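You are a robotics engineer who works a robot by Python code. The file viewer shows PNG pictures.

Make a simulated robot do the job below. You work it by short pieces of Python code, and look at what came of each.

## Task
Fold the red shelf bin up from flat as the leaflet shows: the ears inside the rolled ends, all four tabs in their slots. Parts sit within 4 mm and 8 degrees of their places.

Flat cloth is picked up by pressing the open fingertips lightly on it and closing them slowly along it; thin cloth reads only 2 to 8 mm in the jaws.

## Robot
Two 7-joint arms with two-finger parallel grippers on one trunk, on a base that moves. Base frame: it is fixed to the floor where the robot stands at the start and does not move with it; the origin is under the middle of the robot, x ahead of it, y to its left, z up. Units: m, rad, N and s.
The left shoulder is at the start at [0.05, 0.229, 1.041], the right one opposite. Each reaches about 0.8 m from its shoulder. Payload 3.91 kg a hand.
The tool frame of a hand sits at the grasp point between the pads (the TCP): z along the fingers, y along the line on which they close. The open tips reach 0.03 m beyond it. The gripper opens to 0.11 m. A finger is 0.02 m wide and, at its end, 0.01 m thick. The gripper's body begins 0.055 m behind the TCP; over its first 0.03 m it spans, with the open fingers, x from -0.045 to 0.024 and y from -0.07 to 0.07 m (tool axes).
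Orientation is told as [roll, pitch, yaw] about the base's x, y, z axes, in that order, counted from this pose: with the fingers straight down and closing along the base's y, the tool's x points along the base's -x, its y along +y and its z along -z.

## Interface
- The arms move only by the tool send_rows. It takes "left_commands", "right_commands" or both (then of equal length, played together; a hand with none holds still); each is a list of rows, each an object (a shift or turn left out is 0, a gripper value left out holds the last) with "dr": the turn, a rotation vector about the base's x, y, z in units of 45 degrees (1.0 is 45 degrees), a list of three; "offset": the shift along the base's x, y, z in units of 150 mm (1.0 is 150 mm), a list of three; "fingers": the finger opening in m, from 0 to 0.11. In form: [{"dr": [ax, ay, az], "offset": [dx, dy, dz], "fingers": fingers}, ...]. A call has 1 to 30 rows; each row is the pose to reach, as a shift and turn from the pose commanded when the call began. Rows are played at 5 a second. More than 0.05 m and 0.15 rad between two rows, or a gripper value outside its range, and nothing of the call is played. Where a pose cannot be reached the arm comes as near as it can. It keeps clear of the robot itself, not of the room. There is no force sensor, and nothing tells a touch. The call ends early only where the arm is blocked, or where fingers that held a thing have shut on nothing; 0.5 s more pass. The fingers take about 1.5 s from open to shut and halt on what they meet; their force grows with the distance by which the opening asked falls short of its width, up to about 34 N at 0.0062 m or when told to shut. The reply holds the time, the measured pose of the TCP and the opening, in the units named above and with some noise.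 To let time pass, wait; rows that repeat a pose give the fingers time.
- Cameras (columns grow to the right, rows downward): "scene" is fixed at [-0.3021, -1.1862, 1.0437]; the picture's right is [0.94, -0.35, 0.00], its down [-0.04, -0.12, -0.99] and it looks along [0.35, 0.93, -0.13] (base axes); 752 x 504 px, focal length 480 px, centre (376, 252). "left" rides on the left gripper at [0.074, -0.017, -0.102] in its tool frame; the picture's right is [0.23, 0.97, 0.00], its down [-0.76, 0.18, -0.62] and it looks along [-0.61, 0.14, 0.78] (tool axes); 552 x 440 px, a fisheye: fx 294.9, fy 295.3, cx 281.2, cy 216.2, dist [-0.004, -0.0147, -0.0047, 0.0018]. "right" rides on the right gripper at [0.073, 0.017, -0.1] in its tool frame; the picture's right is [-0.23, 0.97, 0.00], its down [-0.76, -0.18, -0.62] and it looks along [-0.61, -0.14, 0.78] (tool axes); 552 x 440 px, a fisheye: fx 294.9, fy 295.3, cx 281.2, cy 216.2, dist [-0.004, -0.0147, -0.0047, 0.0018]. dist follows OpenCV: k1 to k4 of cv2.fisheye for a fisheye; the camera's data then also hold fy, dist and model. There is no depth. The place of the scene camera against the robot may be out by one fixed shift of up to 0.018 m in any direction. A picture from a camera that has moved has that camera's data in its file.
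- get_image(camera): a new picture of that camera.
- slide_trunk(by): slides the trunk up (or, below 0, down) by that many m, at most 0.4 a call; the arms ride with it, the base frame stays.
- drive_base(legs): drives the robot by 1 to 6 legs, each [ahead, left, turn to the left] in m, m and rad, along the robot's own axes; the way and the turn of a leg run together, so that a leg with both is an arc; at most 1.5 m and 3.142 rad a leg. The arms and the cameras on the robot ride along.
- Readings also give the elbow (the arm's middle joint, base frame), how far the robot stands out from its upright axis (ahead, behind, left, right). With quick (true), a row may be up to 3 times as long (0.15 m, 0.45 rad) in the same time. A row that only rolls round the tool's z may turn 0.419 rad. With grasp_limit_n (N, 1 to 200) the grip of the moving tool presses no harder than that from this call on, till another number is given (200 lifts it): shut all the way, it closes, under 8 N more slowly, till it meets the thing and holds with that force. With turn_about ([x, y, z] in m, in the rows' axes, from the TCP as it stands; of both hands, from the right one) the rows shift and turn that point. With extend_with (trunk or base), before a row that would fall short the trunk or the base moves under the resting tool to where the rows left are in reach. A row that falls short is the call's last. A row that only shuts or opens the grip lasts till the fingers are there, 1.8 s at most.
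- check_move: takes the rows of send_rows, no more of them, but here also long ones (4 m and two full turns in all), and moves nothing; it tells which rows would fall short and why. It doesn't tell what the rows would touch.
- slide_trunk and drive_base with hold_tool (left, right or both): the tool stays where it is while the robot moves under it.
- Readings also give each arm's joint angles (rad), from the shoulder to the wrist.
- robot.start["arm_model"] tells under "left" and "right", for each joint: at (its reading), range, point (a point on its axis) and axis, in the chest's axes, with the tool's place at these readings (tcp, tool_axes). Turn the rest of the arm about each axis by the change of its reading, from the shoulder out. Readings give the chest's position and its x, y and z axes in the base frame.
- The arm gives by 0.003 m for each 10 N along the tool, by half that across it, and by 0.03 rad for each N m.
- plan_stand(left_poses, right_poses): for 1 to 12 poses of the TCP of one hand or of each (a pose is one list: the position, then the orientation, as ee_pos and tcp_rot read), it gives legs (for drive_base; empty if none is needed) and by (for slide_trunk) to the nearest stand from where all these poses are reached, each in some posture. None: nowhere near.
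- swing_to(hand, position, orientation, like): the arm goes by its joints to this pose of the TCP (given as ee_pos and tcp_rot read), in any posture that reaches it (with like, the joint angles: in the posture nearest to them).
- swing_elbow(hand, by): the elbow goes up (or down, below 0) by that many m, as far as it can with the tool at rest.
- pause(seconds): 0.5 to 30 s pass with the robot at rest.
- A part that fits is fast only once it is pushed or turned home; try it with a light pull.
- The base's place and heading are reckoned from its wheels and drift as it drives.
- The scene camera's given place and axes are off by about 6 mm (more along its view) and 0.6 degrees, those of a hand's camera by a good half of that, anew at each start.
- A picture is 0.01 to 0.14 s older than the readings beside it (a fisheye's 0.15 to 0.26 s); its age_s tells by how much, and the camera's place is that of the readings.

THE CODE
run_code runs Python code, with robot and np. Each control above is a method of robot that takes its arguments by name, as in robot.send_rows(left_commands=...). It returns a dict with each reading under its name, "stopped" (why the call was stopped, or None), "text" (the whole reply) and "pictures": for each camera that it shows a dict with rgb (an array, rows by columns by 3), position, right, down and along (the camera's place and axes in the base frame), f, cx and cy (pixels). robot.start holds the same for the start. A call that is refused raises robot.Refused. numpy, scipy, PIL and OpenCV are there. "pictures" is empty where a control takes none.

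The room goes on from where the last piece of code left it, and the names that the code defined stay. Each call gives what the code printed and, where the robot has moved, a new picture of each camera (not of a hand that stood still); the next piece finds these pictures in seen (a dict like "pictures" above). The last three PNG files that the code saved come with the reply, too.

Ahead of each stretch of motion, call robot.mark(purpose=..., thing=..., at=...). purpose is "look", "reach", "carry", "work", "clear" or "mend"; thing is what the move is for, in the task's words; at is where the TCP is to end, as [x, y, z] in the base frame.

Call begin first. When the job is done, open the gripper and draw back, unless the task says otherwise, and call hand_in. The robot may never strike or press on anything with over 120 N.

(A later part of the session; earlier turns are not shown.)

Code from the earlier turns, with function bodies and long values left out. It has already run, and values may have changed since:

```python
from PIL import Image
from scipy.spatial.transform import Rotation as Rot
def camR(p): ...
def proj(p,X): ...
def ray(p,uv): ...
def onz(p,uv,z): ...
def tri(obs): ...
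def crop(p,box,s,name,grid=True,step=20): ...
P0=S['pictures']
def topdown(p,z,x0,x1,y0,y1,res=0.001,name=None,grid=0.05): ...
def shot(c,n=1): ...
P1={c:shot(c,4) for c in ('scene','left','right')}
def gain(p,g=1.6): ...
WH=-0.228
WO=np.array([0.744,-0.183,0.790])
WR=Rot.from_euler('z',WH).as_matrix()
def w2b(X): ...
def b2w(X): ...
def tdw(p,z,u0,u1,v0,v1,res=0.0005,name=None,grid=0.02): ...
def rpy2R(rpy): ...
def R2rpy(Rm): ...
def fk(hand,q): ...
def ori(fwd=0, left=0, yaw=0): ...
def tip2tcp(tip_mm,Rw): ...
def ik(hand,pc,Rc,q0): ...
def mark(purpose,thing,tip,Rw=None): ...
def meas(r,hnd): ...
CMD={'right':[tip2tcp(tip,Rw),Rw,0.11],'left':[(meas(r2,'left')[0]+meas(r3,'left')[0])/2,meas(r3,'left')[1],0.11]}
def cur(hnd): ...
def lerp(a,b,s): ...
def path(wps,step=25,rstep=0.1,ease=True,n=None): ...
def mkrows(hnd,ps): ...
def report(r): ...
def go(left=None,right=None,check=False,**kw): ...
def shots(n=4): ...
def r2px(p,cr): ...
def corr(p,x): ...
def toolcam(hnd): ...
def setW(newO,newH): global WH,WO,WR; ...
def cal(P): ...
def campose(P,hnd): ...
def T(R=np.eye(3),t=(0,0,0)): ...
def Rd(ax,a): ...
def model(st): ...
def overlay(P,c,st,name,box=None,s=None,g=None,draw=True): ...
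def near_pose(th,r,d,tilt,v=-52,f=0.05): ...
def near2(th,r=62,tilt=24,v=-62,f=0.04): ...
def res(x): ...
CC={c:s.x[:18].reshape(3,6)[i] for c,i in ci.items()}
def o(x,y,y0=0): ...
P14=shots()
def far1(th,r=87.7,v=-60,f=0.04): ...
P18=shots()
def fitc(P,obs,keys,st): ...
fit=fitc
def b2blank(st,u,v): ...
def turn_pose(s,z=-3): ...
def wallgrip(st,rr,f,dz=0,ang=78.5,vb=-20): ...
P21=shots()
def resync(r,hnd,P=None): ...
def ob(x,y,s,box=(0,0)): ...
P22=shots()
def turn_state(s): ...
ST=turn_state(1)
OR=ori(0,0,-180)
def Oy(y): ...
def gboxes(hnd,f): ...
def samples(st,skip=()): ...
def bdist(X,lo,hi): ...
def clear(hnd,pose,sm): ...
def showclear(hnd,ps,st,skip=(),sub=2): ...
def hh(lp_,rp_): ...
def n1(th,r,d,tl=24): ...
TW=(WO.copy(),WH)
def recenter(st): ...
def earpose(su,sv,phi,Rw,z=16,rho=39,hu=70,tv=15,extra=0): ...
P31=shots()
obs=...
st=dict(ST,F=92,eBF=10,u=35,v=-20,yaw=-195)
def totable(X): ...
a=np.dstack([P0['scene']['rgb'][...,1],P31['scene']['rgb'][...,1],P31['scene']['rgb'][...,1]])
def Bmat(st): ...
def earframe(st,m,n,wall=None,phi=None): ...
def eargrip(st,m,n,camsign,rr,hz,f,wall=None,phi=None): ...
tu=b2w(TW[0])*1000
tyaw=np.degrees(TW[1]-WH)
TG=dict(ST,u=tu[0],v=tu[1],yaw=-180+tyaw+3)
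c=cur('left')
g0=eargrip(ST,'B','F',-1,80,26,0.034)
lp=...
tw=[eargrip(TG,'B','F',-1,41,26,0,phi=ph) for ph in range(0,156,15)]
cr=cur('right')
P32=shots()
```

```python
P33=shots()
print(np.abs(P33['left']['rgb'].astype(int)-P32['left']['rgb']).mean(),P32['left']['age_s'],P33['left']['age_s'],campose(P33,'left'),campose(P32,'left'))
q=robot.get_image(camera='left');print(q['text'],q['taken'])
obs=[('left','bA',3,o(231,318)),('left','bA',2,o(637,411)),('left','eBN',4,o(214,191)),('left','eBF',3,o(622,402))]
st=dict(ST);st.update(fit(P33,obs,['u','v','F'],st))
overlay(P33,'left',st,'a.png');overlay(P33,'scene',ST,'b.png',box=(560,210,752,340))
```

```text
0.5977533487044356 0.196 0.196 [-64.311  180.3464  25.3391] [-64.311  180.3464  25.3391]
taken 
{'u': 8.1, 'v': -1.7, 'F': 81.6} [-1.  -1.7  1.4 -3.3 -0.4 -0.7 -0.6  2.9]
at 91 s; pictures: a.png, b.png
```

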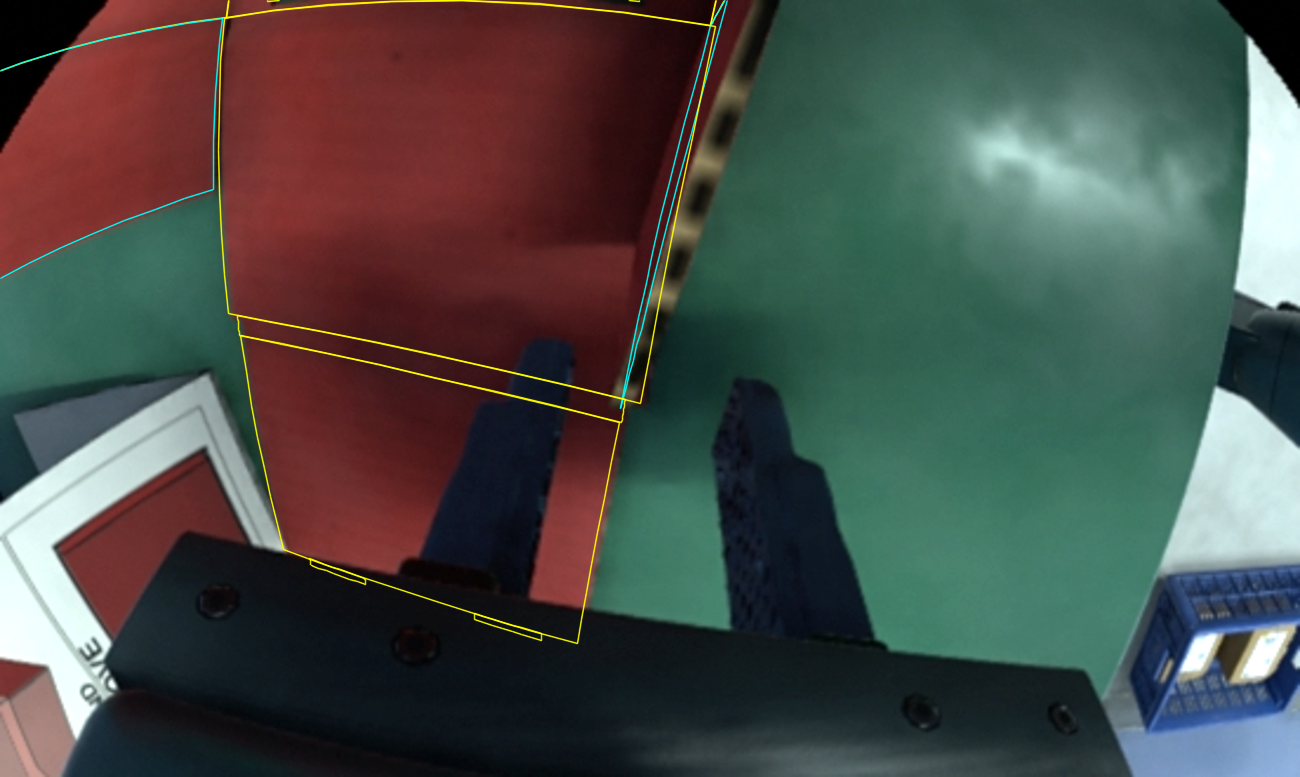

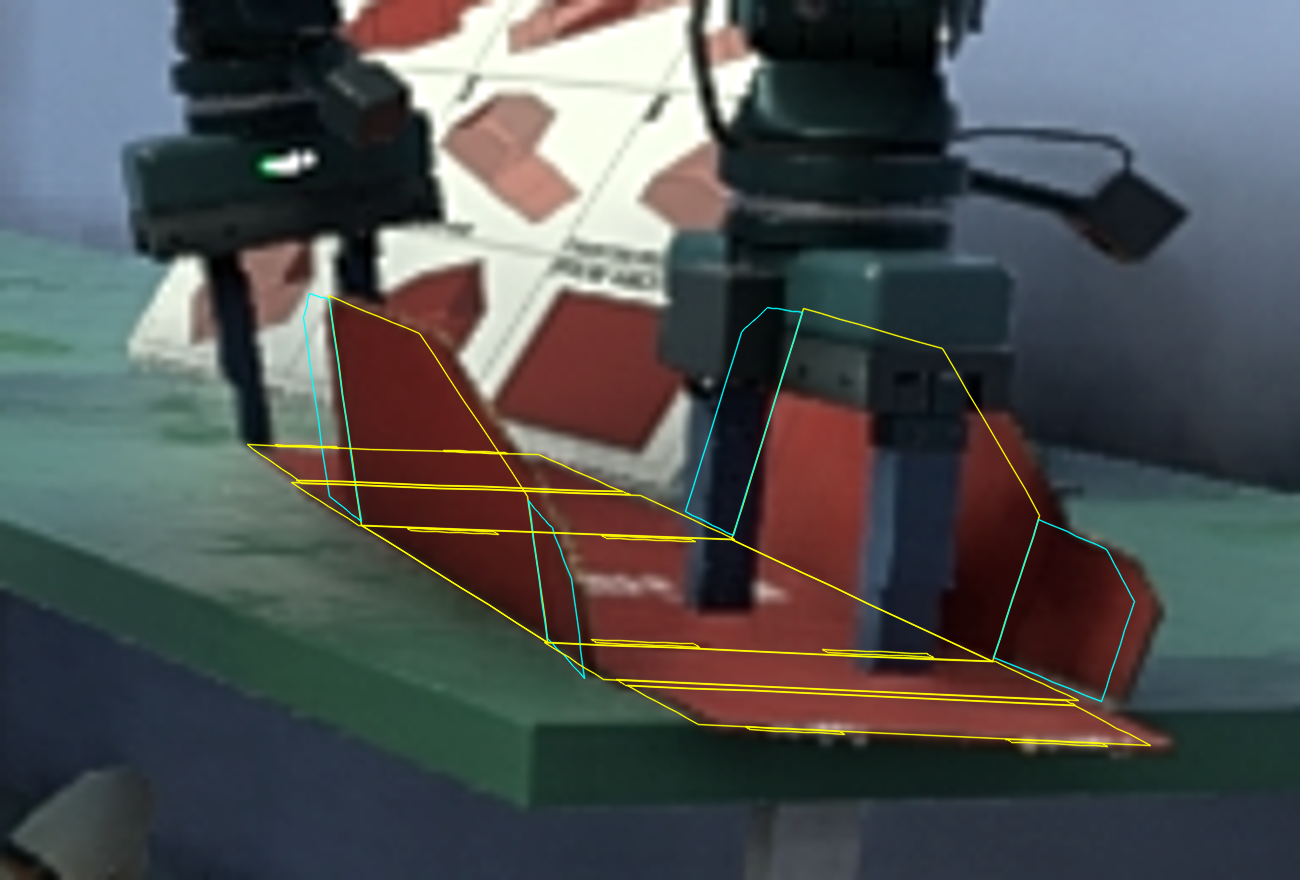

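```python
r=robot.pause(seconds=0.5);report(r)
P33=shots()
print(np.abs(P33['left']['rgb'].astype(int)-P32['left']['rgb']).mean(),campose(P33,'left'))
overlay(P33,'left',st,'a.png')
pl=corr(P33['left'],CC['left'])
print(totable(b2w(onz(pl,o(211,370),WO[2]+0.002))*1000))
for P,c,uv in((P14,'right',o(1003,400)),(P18,'right',o(928,551)),(P22,'right',o(1155,72)),(P21,'right',o(1172,25)),(P1,'left',(232.5,163.5))):
    print(totable(b2w(onz(corr(P[c],CC[c]),uv,WO[2]+0.002))*1000))
```

```text
left tip [-64.1 181.6  25.8] err [ 3.7  2.3 -2.1] rot err [-0.2 -0.2  0.1] grip 0.0331 q [1.545, 0.356, -1.785, 1.658, -1.785, 1.244, -0.581]
right tip [ 16.2 -78.    3.4] err [0.8 1.6 7.4] rot err [ 0.  -0.4 -0.4] grip 0.0797 q [1.707, 0.792, -2.072, 1.674, -1.517, 1.155, 0.97]
t 91.7 stopped None chest [-514.3    4.9  320.3]
2.4562431379007466 [-64.5295 178.3127  26.4011]
[193.4013 157.783    2.    ]
[189.1595 162.2874   2.    ]
[185.5432 161.3313   2.    ]
[188.2798 160.0472   2.    ]
[184.9646 160.7213   2.    ]
[191.6382 162.9048   2.    ]
at 92 s; pictures: scene, a.png
```

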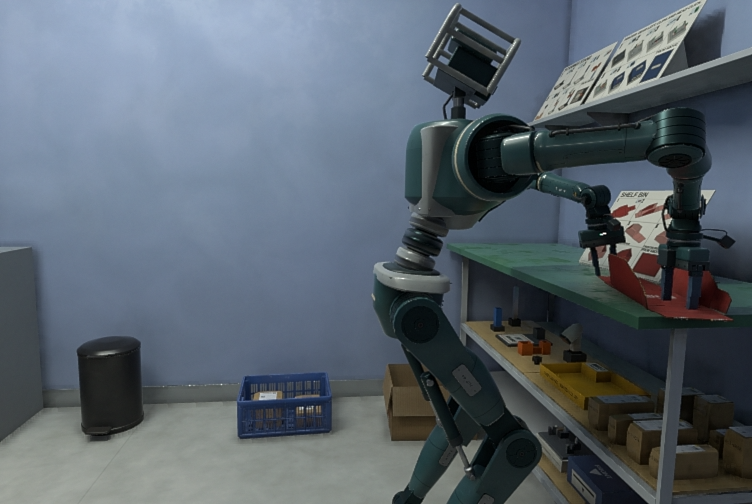

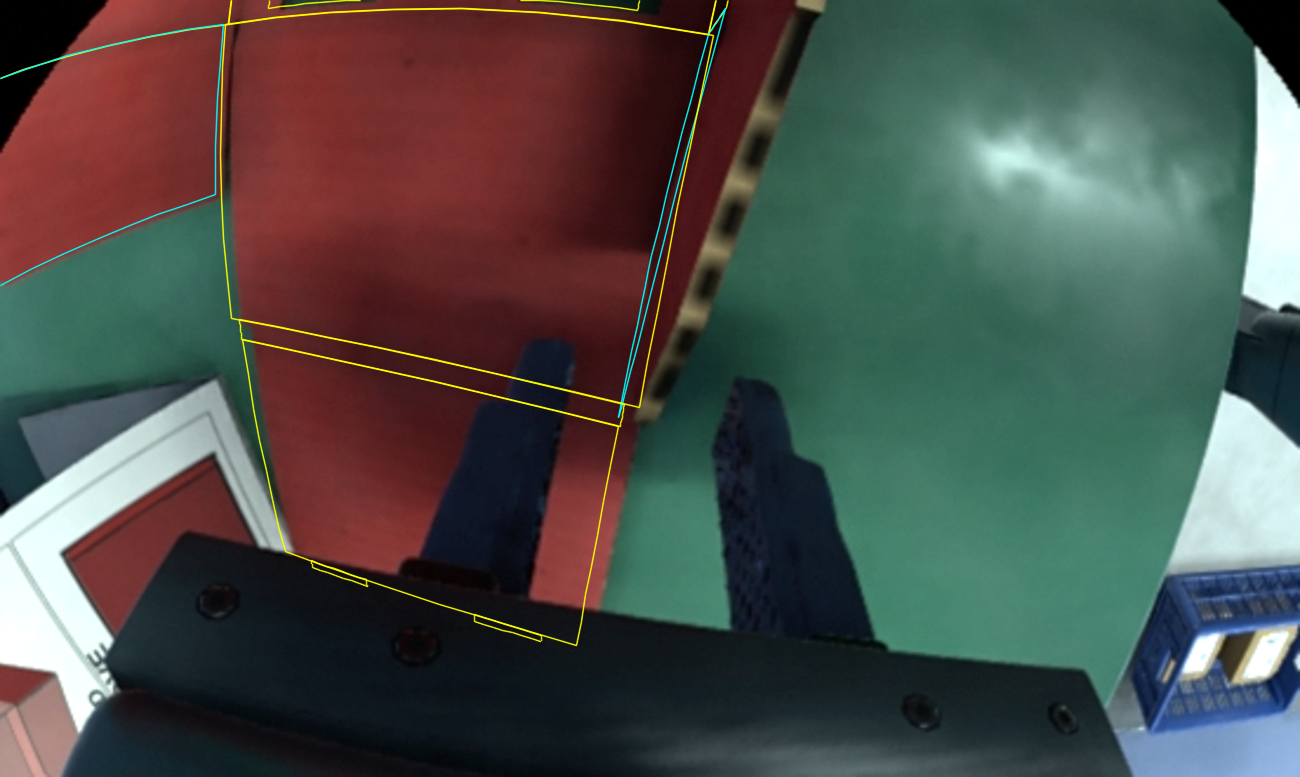

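```python
def settle(t=0.5):
    r=robot.pause(seconds=t);P=shots()
    for hnd in('left','right'):
        p,Rw=meas(r,hnd);d=(p+0.03*Rw[:,2])-campose(P,hnd)/1000
        P[hnd]['position']=P[hnd]['position']+WR@d/2
        print(hnd,'tip',np.round(campose(P,hnd),1),'err',np.round(campose(P,hnd)-cur(hnd)[0],1),'rot err',np.round(np.degrees(Rot.from_matrix(Rw@cur(hnd)[1].T).as_rotvec()),1),'grip',r[hnd+'_grip_width'])
    return P
CMD['left'][0]=CMD['left'][0]+np.array([0.0028,0.001,-0.0015])
P33['left']['position']=P33['left']['position']+WR@np.array([0.2,1.6,-0.3])/1000
obs=[('left','bA',3,o(241,323)),('left','bA',2,o(655,420)),('left','eBN',4,o(223,197)),('left','eBF',3,o(646,418)),('left','eBF',1,o(811,6))]
st=dict(ST);st.update(fit(P33,obs,['u','v','F','eBF'],st))
overlay(P33,'left',st,'a.png')
```

```text
{'u': 3.4, 'v': -1.4, 'F': 80.1, 'eBF': 6.5} [-0.2 -2.6  1.2 -4.7  1.  -2.4  0.1 -0.5 -0.9  3.3]
at 92 s; pictures: a.png
```

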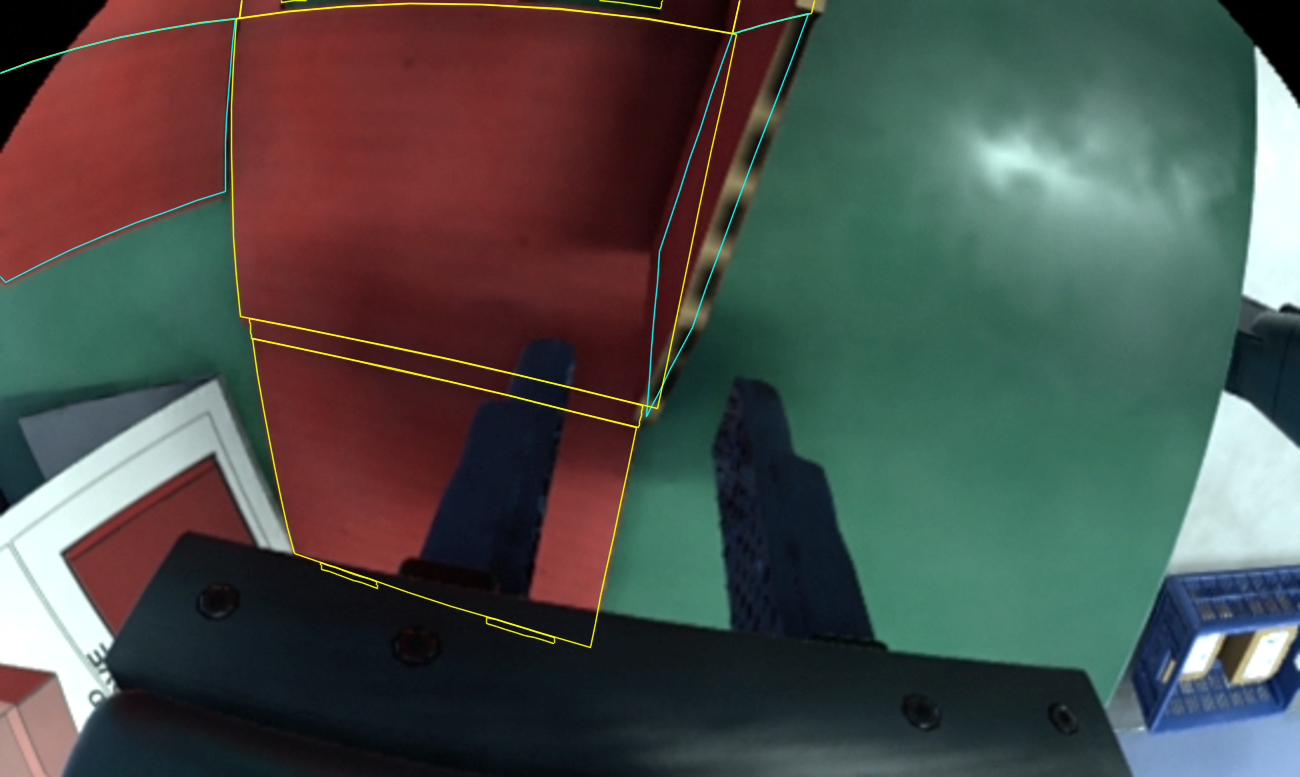

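```python
tc=corr(toolcam('left'),CC['left'])
for uv in((150,135.5),(134,155),(120,157),(75,214)):
    d=ray(tc,uv);print((tc['position']+d*(0.009-tc['position'][0])/d[0])*1000)
ST.update(u=3.0,v=-0.5,F=80,eBF=6.5)
HZ=62
g1=eargrip(ST,'B','F',-1,43,HZ,0.02)
lp=path([cur('left'),eargrip(ST,'B','F',-1,68,48,0.03),g1],step=14)+[(g1[0],g1[1],0.0)]
a=showclear('left',lp[:-1],ST);print(hh(g1,cur('right')));assert a>4 and hh(g1,cur('right'))>12
r=go(left=lp,grasp_limit_n=200)
assert 0.001<r['left_grip_width']<0.005
TG=dict(ST,u=tu[0],v=tu[1],yaw=-180+tyaw+3)
def between(a,b,s): return dict(a,**{k:a[k]*(1-s)+b[k]*s for k in('u','v','yaw')})
def inbox(st,u,v,z,yaw=0,f=0.08):
    Rz=Rd('z',st['yaw']+180);return (Rz@[u,v,z]+[st['u'],st['v'],0],Rz@Oy(yaw),f)
cr=cur('right')
w=np.r_[0.4,0.8,np.ones(5),0.7,0.3];ss=np.cumsum(w)/w.sum()
lp=[cur('left')]*3+[eargrip(between(ST,TG,s_),'B','F',-1,43,HZ,0.0) for s_ in ss]
rp=[(cr[0]+[0,0,dz],cr[1],0.08) for dz in(5,12,18)]+[inbox(between(ST,TG,s_),13*(1-s_)+10*s_,-79-13*s_,15,-180+11.2*(1-s_),0.08+0.012*s_) for s_ in ss]
print([hh(a,b) for a,b in zip(lp,rp)]);rc=go(left=lp,right=rp,check=True);assert 'every row is in reach' in rc['text']
mark('mend','shelf bin blank',lp[-1][0],lp[-1][1])
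r=go(left=lp,right=rp)
P34=settle()
overlay(P34,'left',TG,'a.png');overlay(P34,'right',TG,'b.png',box=(0,0,552,400))
```

```text
[  9.     -64.2824  25.5222]
[  9.     -63.7596   4.7936]
[  9.     -69.1807   1.4335]
[  9.     -68.6176 -37.7104]
left 16.4 fin-1 eBF | 14.2 fin-1 eBF | 13.1 tip+1 eBF | 11.1 tip+1 eBF | 9.1 tip+1 eBF | 8.2 fin+1 eBF
72
["left joints allow a turn about the tool's z of: [2.269, -3.665]"]
left tip [-69.4 142.9  64. ] err [0.6 1.2 0.6] rot err [-0.2 -0.1 -0. ] grip 0.0019 q [1.602, 0.269, -1.735, 1.656, -1.71, 1.326, -0.585]
right tip [ 16.3 -77.9   3.4] err [0.9 1.6 7.4] rot err [ 0.  -0.4 -0.4] grip 0.0797 q [1.707, 0.792, -2.072, 1.674, -1.517, 1.155, 0.97]
t 93.8 stopped None chest [-514.3    5.   320.3]
[70, 68, 66, 66, 67, 68, 68, 69, 70, 72, 72, 73]
12 rows: every row is in reach
["left joints allow a turn about the tool's z of: [3.142, -3.142]", "right joints allow a turn about the tool's z of: [2.094, -3.84]"]
left tip [-165.8  113.6   64.4] err [-0.7 -0.1  1. ] rot err [-0.3 -0.2 -0.1] grip 0.0019 q [1.611, 0.262, -1.74, 1.997, -1.775, 1.443, 0.12]
right tip [ -5.  -75.5  16.4] err [-1.  -0.   1.4] rot err [ 0.1 -0.2  0.1] grip 0.0911 q [1.735, 0.822, -2.061, 1.773, -1.534, 1.185, 0.867]
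t 96.6 stopped None chest [-514.     5.   319.9]
left tip [-165.   113.6   63.9] err [ 0.1 -0.2  0.5] rot err [-0.4 -0.2 -0.1] grip 0.0019
right tip [ -5.4 -75.9  15.9] err [-1.4 -0.4  0.9] rot err [ 0.1 -0.2  0. ] grip 0.0911
at 97 s; pictures: scene, right, left, a.png, b.png
```

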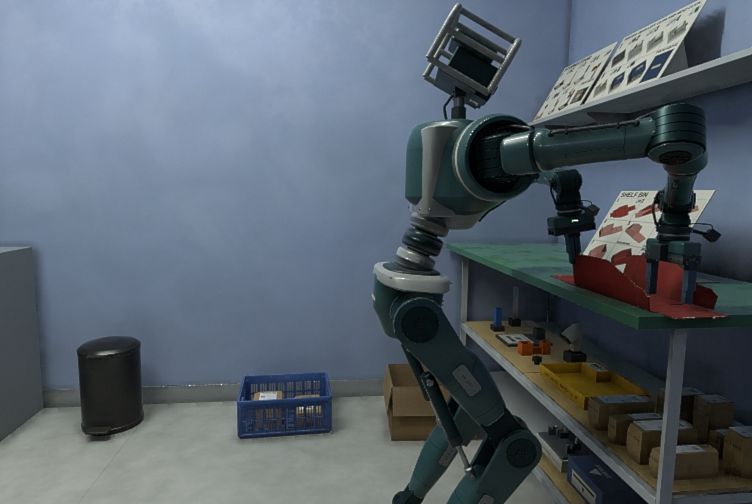

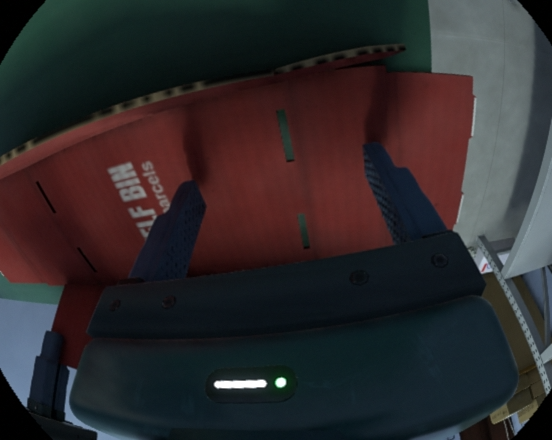

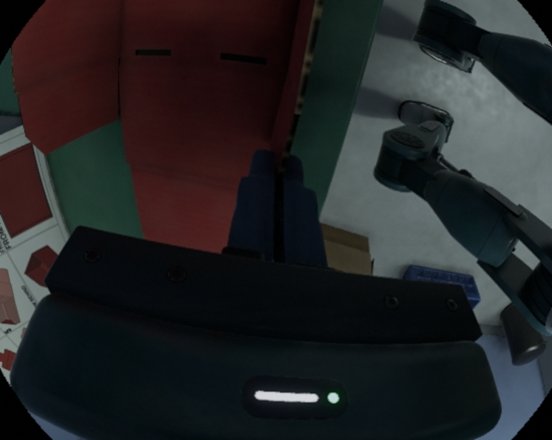

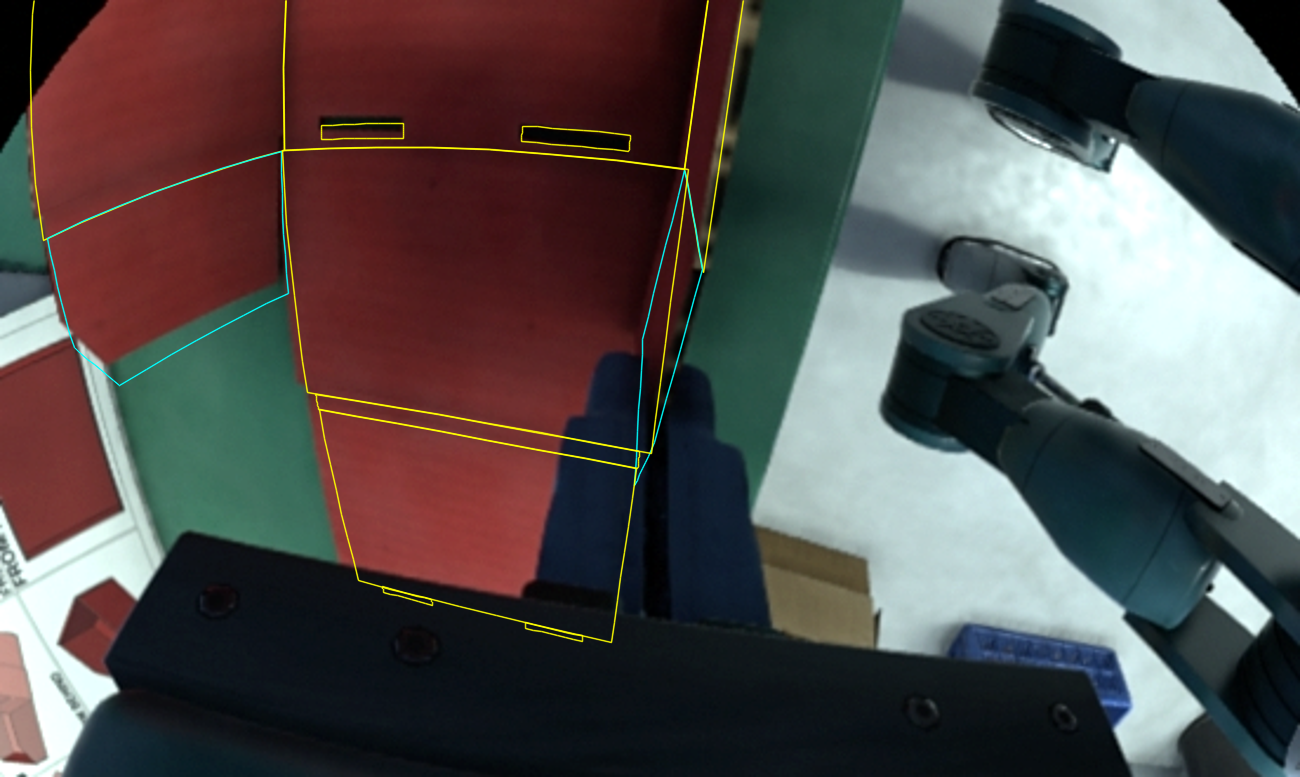

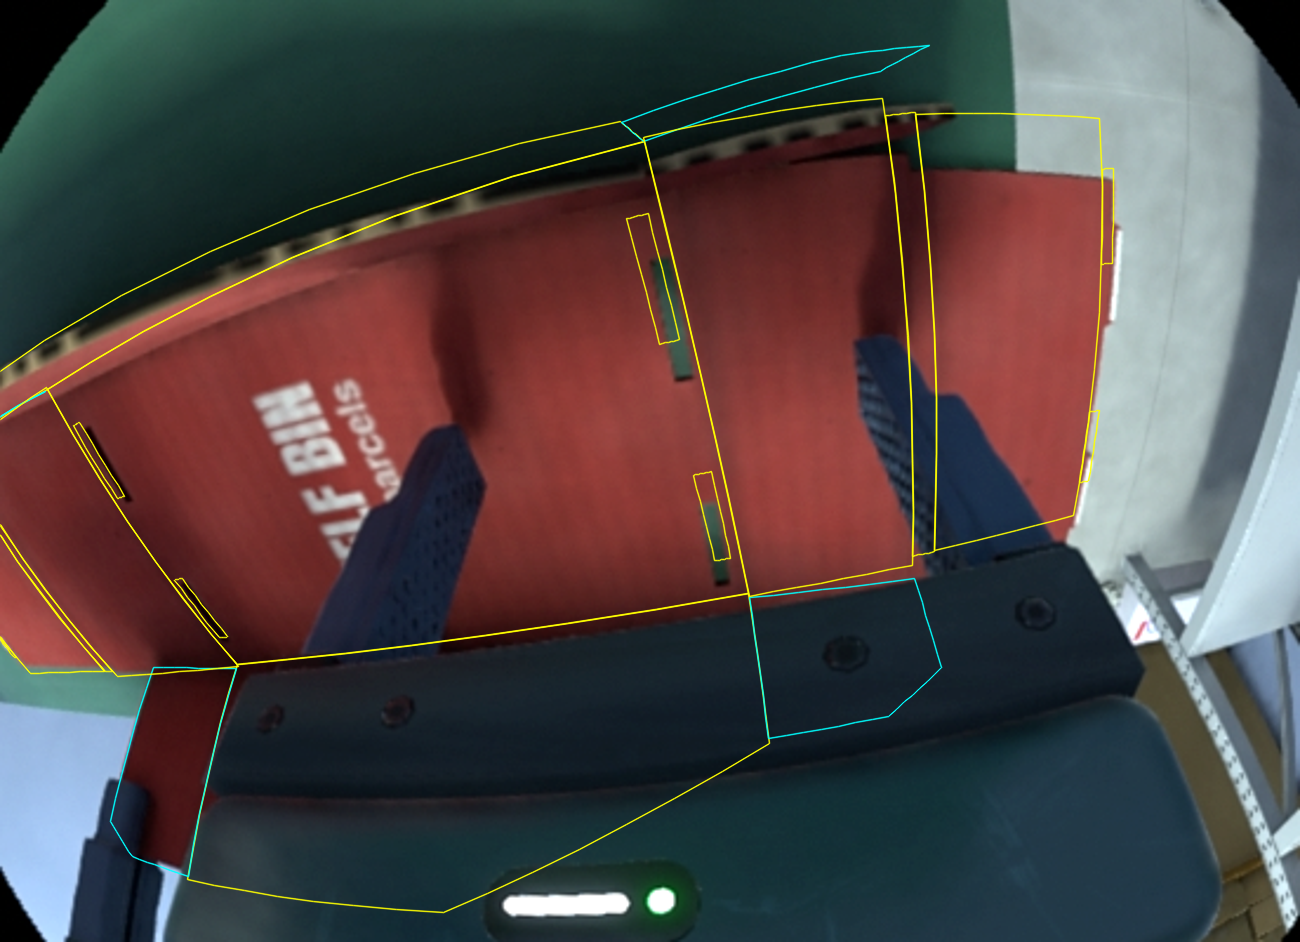

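```python
obs=[('right','sFN','c',o(671,318)),('right','sFF','c',o(716,542)),('right','sBN','c',o(108,464)),('right','sBF','c',o(204,611)),('right','fC',3,o(1112,179)),('left','sBN','c',o(361,124)),('left','sBF','c',o(575,139))]
st=dict(TG);st.update(fit(P34,obs,['u','v','yaw'],st))
assert abs(st['yaw']-TG['yaw'])<5 and abs(st['u']-TG['u'])<10
ST=st;recenter(ST)
G0=cur('left')
def twist(g,deg,camsign,rr=43,f=0.0):
    # rotate about the ear's crease (parallel to the tool's z); deg>0 is anticlockwise seen from above
    h=g[0]-camsign*rr*g[1][:,0];Rm=Rot.from_rotvec(-g[1][:,2]*np.radians(deg)).as_matrix()
    return (h+Rm@(g[0]-h),Rm@g[1],f)
print(G0[0]+43*G0[1][:,0],eargrip(ST,'B','F',-1,0,HZ,0)[0],np.degrees(np.arctan2(-G0[1][0,0],-G0[1][1,0])))
rp=[((11,-92,11),Oy(-178.5),0.092),((10,-92,5),OR,0.092),((10,-92,0),OR,0.092),((10,-92,-5),OR,0.092)]
lp=[G0]*4+[twist(G0,-d,-1) for d in(3,9,17,25,33,41,49,55)]
mark('work','tall ear of the near side wall',twist(G0,-148,-1)[0],twist(G0,-148,-1)[1])
r=go(left=lp,right=rp)
P35=shots()
st=dict(ST,eBF=58)
overlay(P35,'left',st,'a.png');overlay(P35,'right',st,'b.png',box=(0,0,552,400))
```

```text
{'u': -50.9, 'v': 4.3, 'yaw': -161.7} [ 1.2 -0.2  0.1  1.3 -1.9 -0.9 -1.2 -0.   0.3 -0.9  0.9 -0.2  1.   0.7]
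[-76.9632  96.8509  62.5581] [-77.7662  99.5     62.5581] 3.7594164871252835
["left joints allow a turn about the tool's z of: [1.92, -4.189]", "right joints allow a turn about the tool's z of: [2.094, -3.84]"]
left tip [-41.3 120.9  69.1] err [-0.6  1.8  0. ] rot err [-0.3  0.2 -0.3] grip 0.0019 q [1.649, 0.194, -1.768, 1.831, -1.716, 1.393, -0.941]
right tip [ 11.6 -92.6   3.4] err [ 1.6 -0.6  8.4] rot err [ 0.  -0.5  0.3] grip 0.0911 q [1.719, 0.829, -2.093, 1.796, -1.566, 1.145, 0.932]
t 99.8 stopped None chest [-440.2  146.7  322.8]
at 100 s; pictures: scene, right, left, a.png, b.png
```

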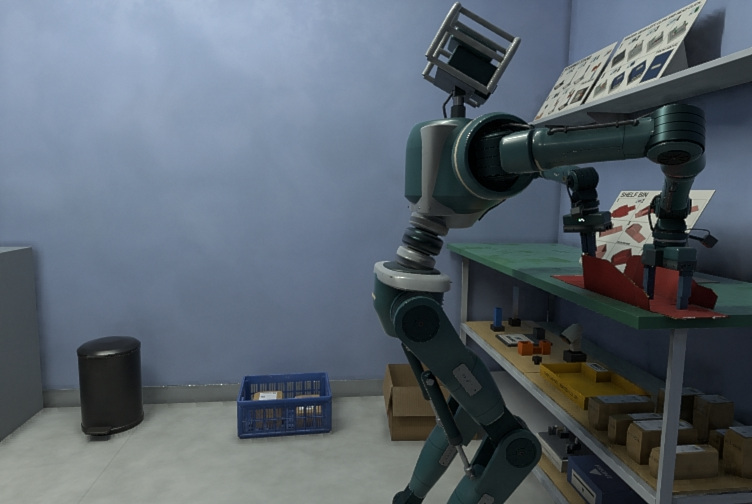

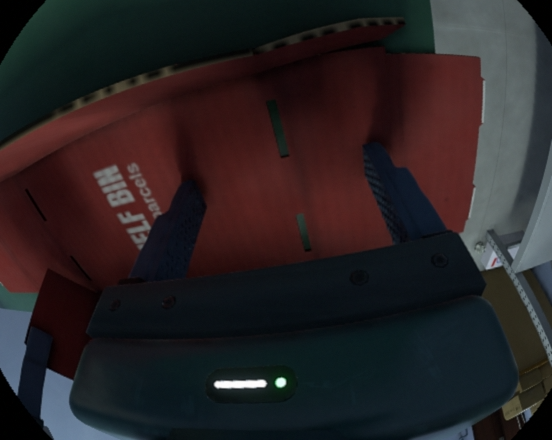

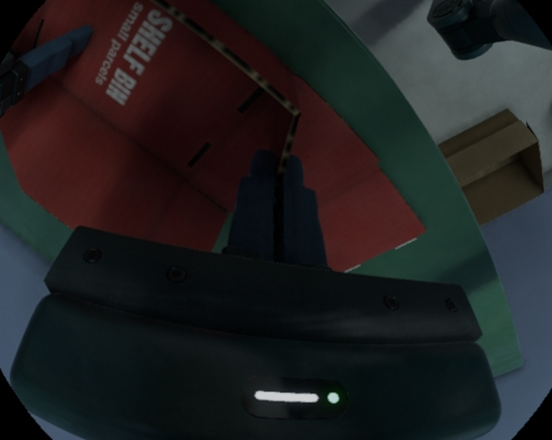

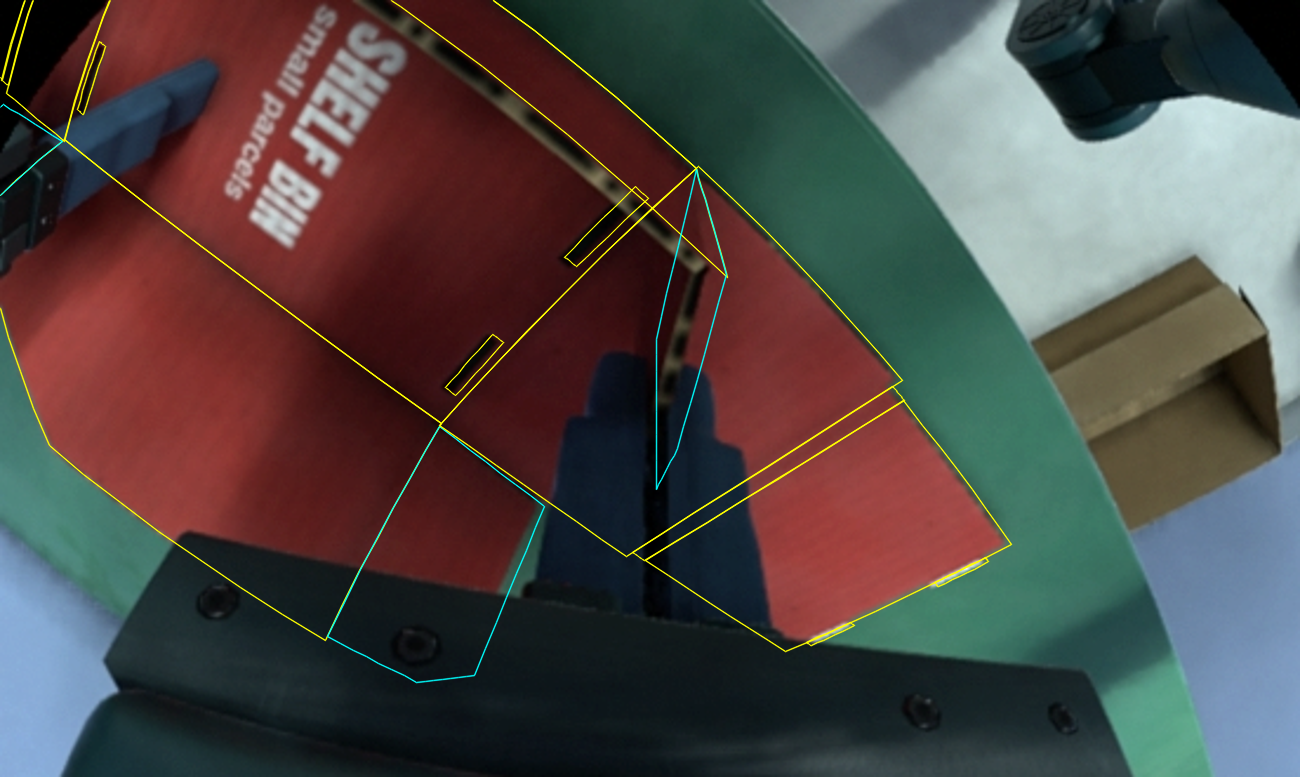

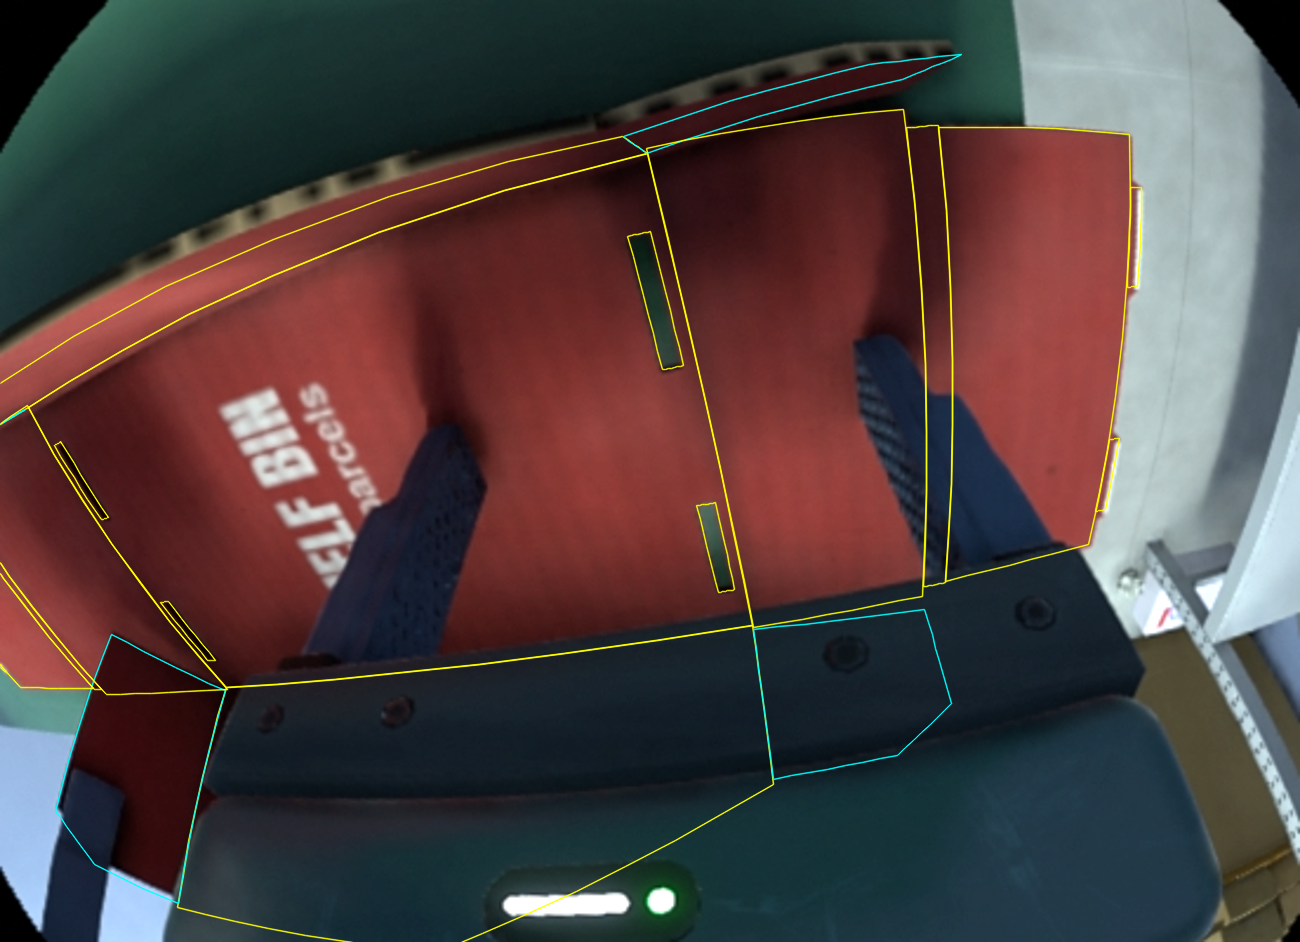

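```python
def twistrows(g,d0,d1,camsign,rr=43,step=8.4,f=0.0):
    n=int(np.ceil(abs(d1-d0)/step+1));w=np.ones(n);w[0]=w[-1]=0.5
    return [twist(g,d0+(d1-d0)*s,camsign,rr,f) for s in np.cumsum(w)/w.sum()]
lp=twistrows(G0,-55,-148,-1)
print([hh(p,cur('right')) for p in lp]);rc=go(left=lp,check=True);assert 'every row is in reach' in rc['text'] and min(hh(p,cur('right')) for p in lp)>10
r=go(left=lp)
P36=shots(2)
lp=twistrows(G0,-148,-82,-1)
r=go(left=lp+[(lp[-1][0],lp[-1][1],0.03)])
P37=shots()
overlay(P36,'left',dict(ST,eBF=152),'a.png')
st=dict(ST,eBF=85)
overlay(P37,'left',st,'b.png');overlay(P37,'right',st,'c.png',box=(0,120,276,420))
```

```text
[66, 61, 58, 53, 45, 35, 26, 21, 27, 35, 41, 44, 44]
13 rows: every row is in reach
["left joints allow a turn about the tool's z of: [0.349, -5.76]"]
left tip [-56.3  62.9  67.3] err [0.6 4.  1.6] rot err [-0.1  0.1  0.4] grip 0.0019 q [1.695, -0.007, -1.799, 1.7, -1.649, 1.36, -2.491]
right tip [ 11.6 -92.5   3.5] err [ 1.6 -0.5  8.5] rot err [ 0.1 -0.5  0.3] grip 0.0911 q [1.726, 0.833, -2.089, 1.799, -1.56, 1.15, 0.929]
t 102.7 stopped None chest [-440.9  146.9  319.4]
["left joints allow a turn about the tool's z of: [1.571, -4.712]"]
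left tip [-35.7 100.5  70.3] err [-1.   0.5  0.3] rot err [0.  0.3 0.1] grip 0.03 q [1.672, 0.122, -1.777, 1.747, -1.676, 1.381, -1.422]
right tip [ 11.6 -92.6   3.4] err [ 1.6 -0.6  8.4] rot err [ 0.  -0.5  0.3] grip 0.0911 q [1.726, 0.831, -2.089, 1.799, -1.56, 1.152, 0.932]
t 105.2 stopped None chest [-440.8  146.4  319.4]
at 105 s; pictures: scene, left, a.png, b.png, c.png
```

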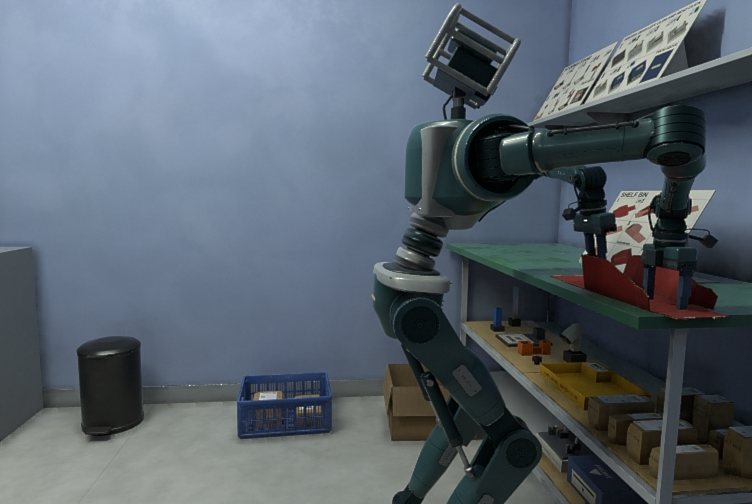

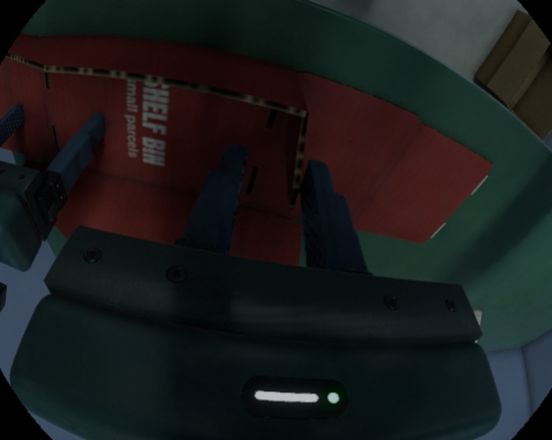

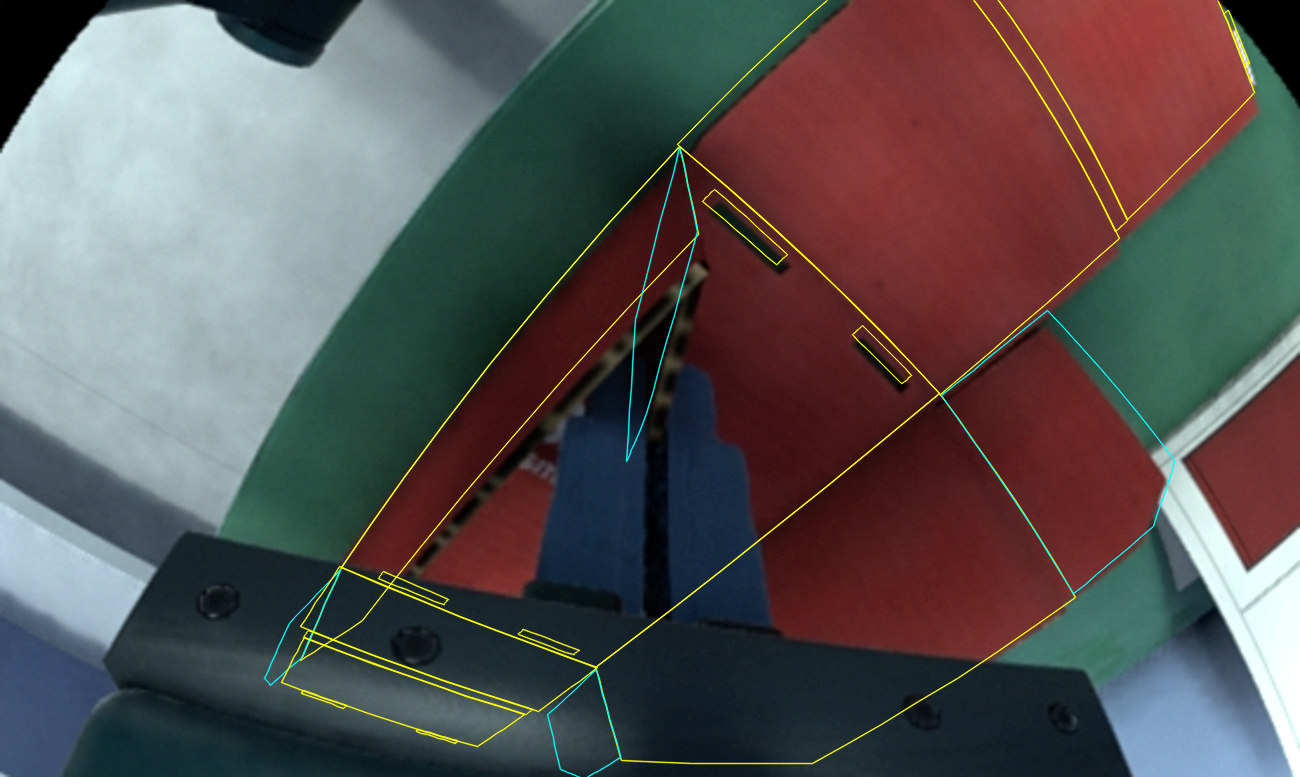

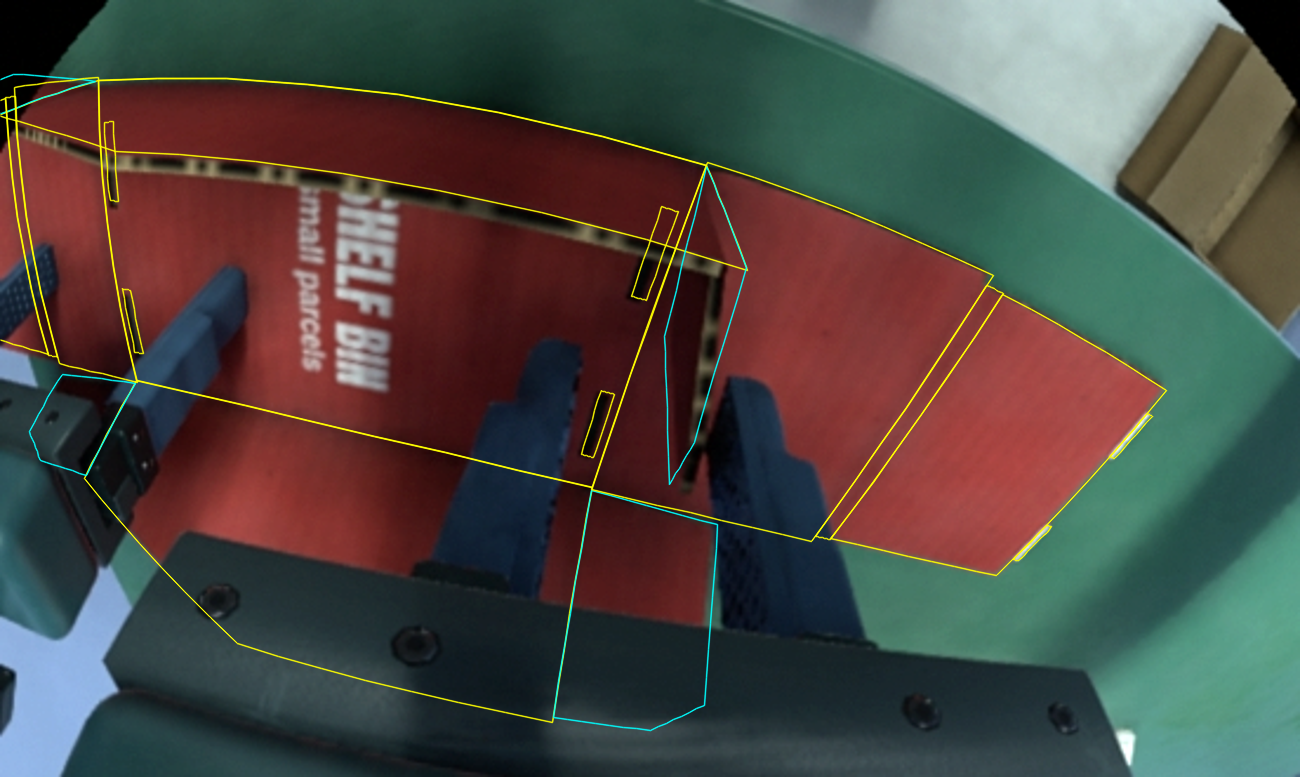

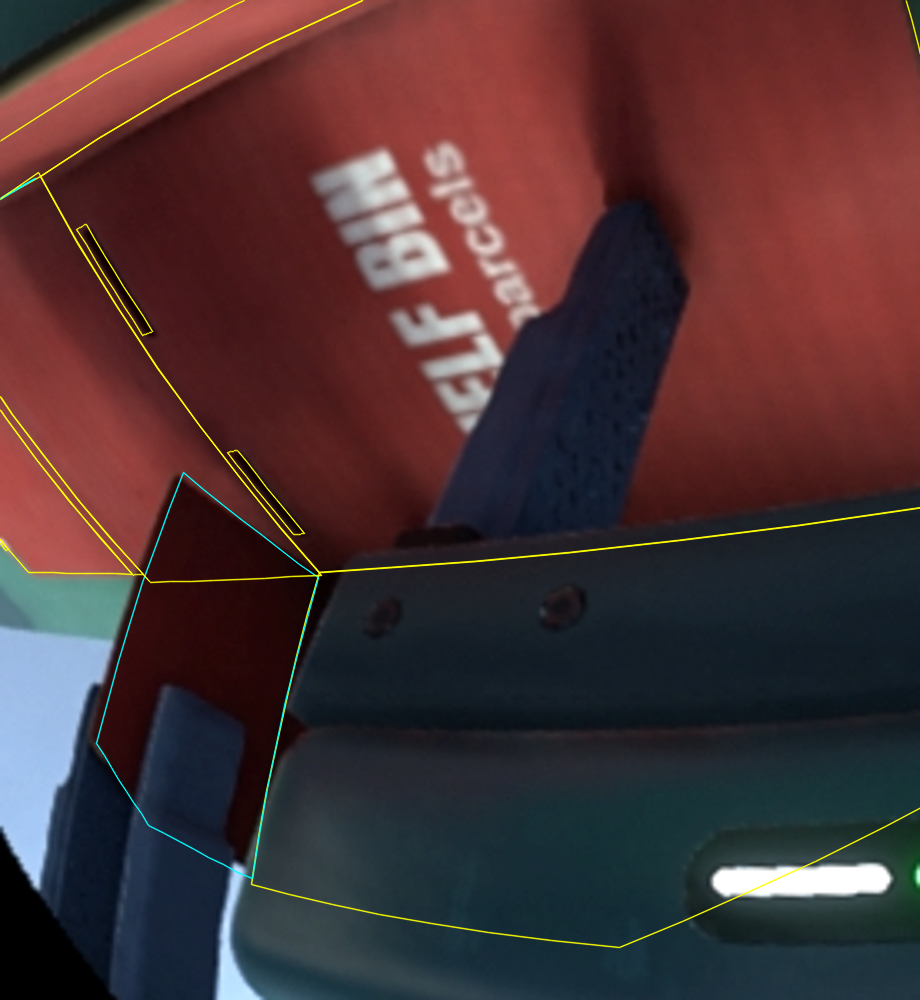

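```python
ST.update(eBF=78,N=77.5,eBN=-3,F=80)
c=cur('left')
g0=eargrip(ST,'B','N',-1,43,102,0.036)
lp=path([c,(c[0]-40*c[1][:,2],c[1],0.03),lerp((c[0]+[0,0,52],c[1],0.03),eargrip(ST,'B','N',-1,43,120,0.036),0.3),eargrip(ST,'B','N',-1,43,112,0.036),g0],step=20,rstep=0.135)
a=showclear('left',lp,ST);rc=go(left=lp[::2]+[eargrip(ST,'B','N',-1,43,HZ,0,phi=ph) for ph in range(0,156,15)],check=True)
assert a>2 and 'every row is in reach' in rc['text']
mark('reach','tall ear of the far side wall',eargrip(ST,'B','N',-1,43,HZ,0)[0],g0[1])
r=go(left=lp)
P38=settle()
overlay(P38,'left',ST,'a.png');overlay(P38,'scene',ST,'b.png',box=(560,210,752,340))
```

```text
left 0.4 tip+1 eBF | 1.4 tip+1 eBF | 7.9 tip+1 eBF | 17.6 tip+1 eBF | 25.6 tip+1 eBF | 33.8 tip+1 eBF | 40.1 tip+1 eBF | 41.9 tip-1 N | 32.3 tip-1 eBN | 24.3 tip-1 eBN | 20 tip-1 eBN | 18.5 tip-1 eBN | 19.2 tip-1 eBN | 23.5 tip-1 eBN | 20.4 tip+1 eBN
19 rows: left hand would fall short: row 16, 17, 18, 19 (row 16: joint 7 at its end (1 is at the shoulder); short by 0.004 m and 1.798 rad; another posture of the arm reaches the last pose; with extend_with the robot looks for a place from which the rows are in reach)
Traceback (most recent call last):
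  File "code65", line 7, in <module>
    assert a>2 and 'every row is in reach' in rc['text']
           ^^^^^^^^^^^^^^^^^^^^^^^^^^^^^^^^^^^^^^^^^^^^^
AssertionError
at 105 s; pictures: scene
```

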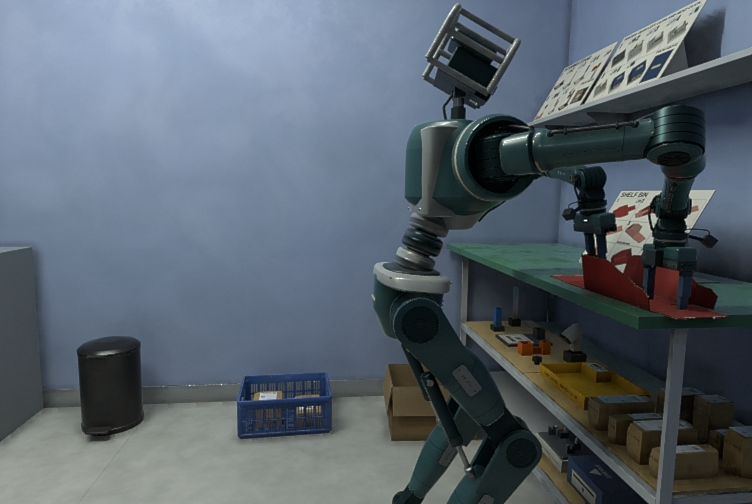

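```python
lp=path([c,(c[0]-12*c[1][:,2]+[0,4,0],c[1],0.03),(c[0]-40*c[1][:,2]+[0,6,0],c[1],0.03),lerp((c[0]+[0,0,48],c[1],0.03),eargrip(ST,'B','N',-1,43,116,0.036),0.3),eargrip(ST,'B','N',-1,43,108,0.036),g0],step=22,rstep=0.135)
a=showclear('left',lp,ST);rc=go(left=lp,check=True)
assert a>0.5 and 'every row is in reach' in rc['text']
mark('reach','tall ear of the far side wall',eargrip(ST,'B','N',-1,43,HZ,0)[0],g0[1])
r=go(left=lp)
P38=settle()
overlay(P38,'left',ST,'a.png');overlay(P38,'scene',ST,'b.png',box=(560,210,752,340))
```

```text
left 2 tip+1 eBF | 5.7 tip+1 eBF | 11.9 tip+1 eBF | 18.9 tip+1 eBF | 24.7 tip+1 eBF | 30.9 tip+1 eBF | 36.7 tip+1 eBF | 40.7 tip-1 N | 30.6 tip-1 eBN | 21.9 tip-1 eBN | 16.8 tip-1 eBN | 14.5 tip-1 eBN | 15 tip-1 eBN | 18.7 tip-1 eBN | 20.4 tip+1 eBN
15 rows: every row is in reach
["left joints allow a turn about the tool's z of: [2.094, -3.84]"]
left tip [ 89.3 145.4 100.2] err [-2.   3.  -0.4] rot err [-0.2 -0.2  0.1] grip 0.036 q [1.613, -0.005, -1.703, 0.831, -1.288, 1.646, -0.791]
right tip [ 11.6 -92.5   3.4] err [ 1.6 -0.5  8.4] rot err [ 0.  -0.5  0.3] grip 0.0911 q [1.719, 0.829, -2.091, 1.796, -1.566, 1.145, 0.932]
t 108.6 stopped None chest [-439.7  146.5  322.9]
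left tip [ 88.9 143.8 100.5] err [-2.4  1.4 -0.1] rot err [-0.2 -0.1 -0.1] grip 0.036
right tip [ 10.6 -92.    3.6] err [0.6 0.  8.6] rot err [ 0.  -0.5  0.3] grip 0.0911
at 109 s; pictures: scene, left, a.png, b.png
```

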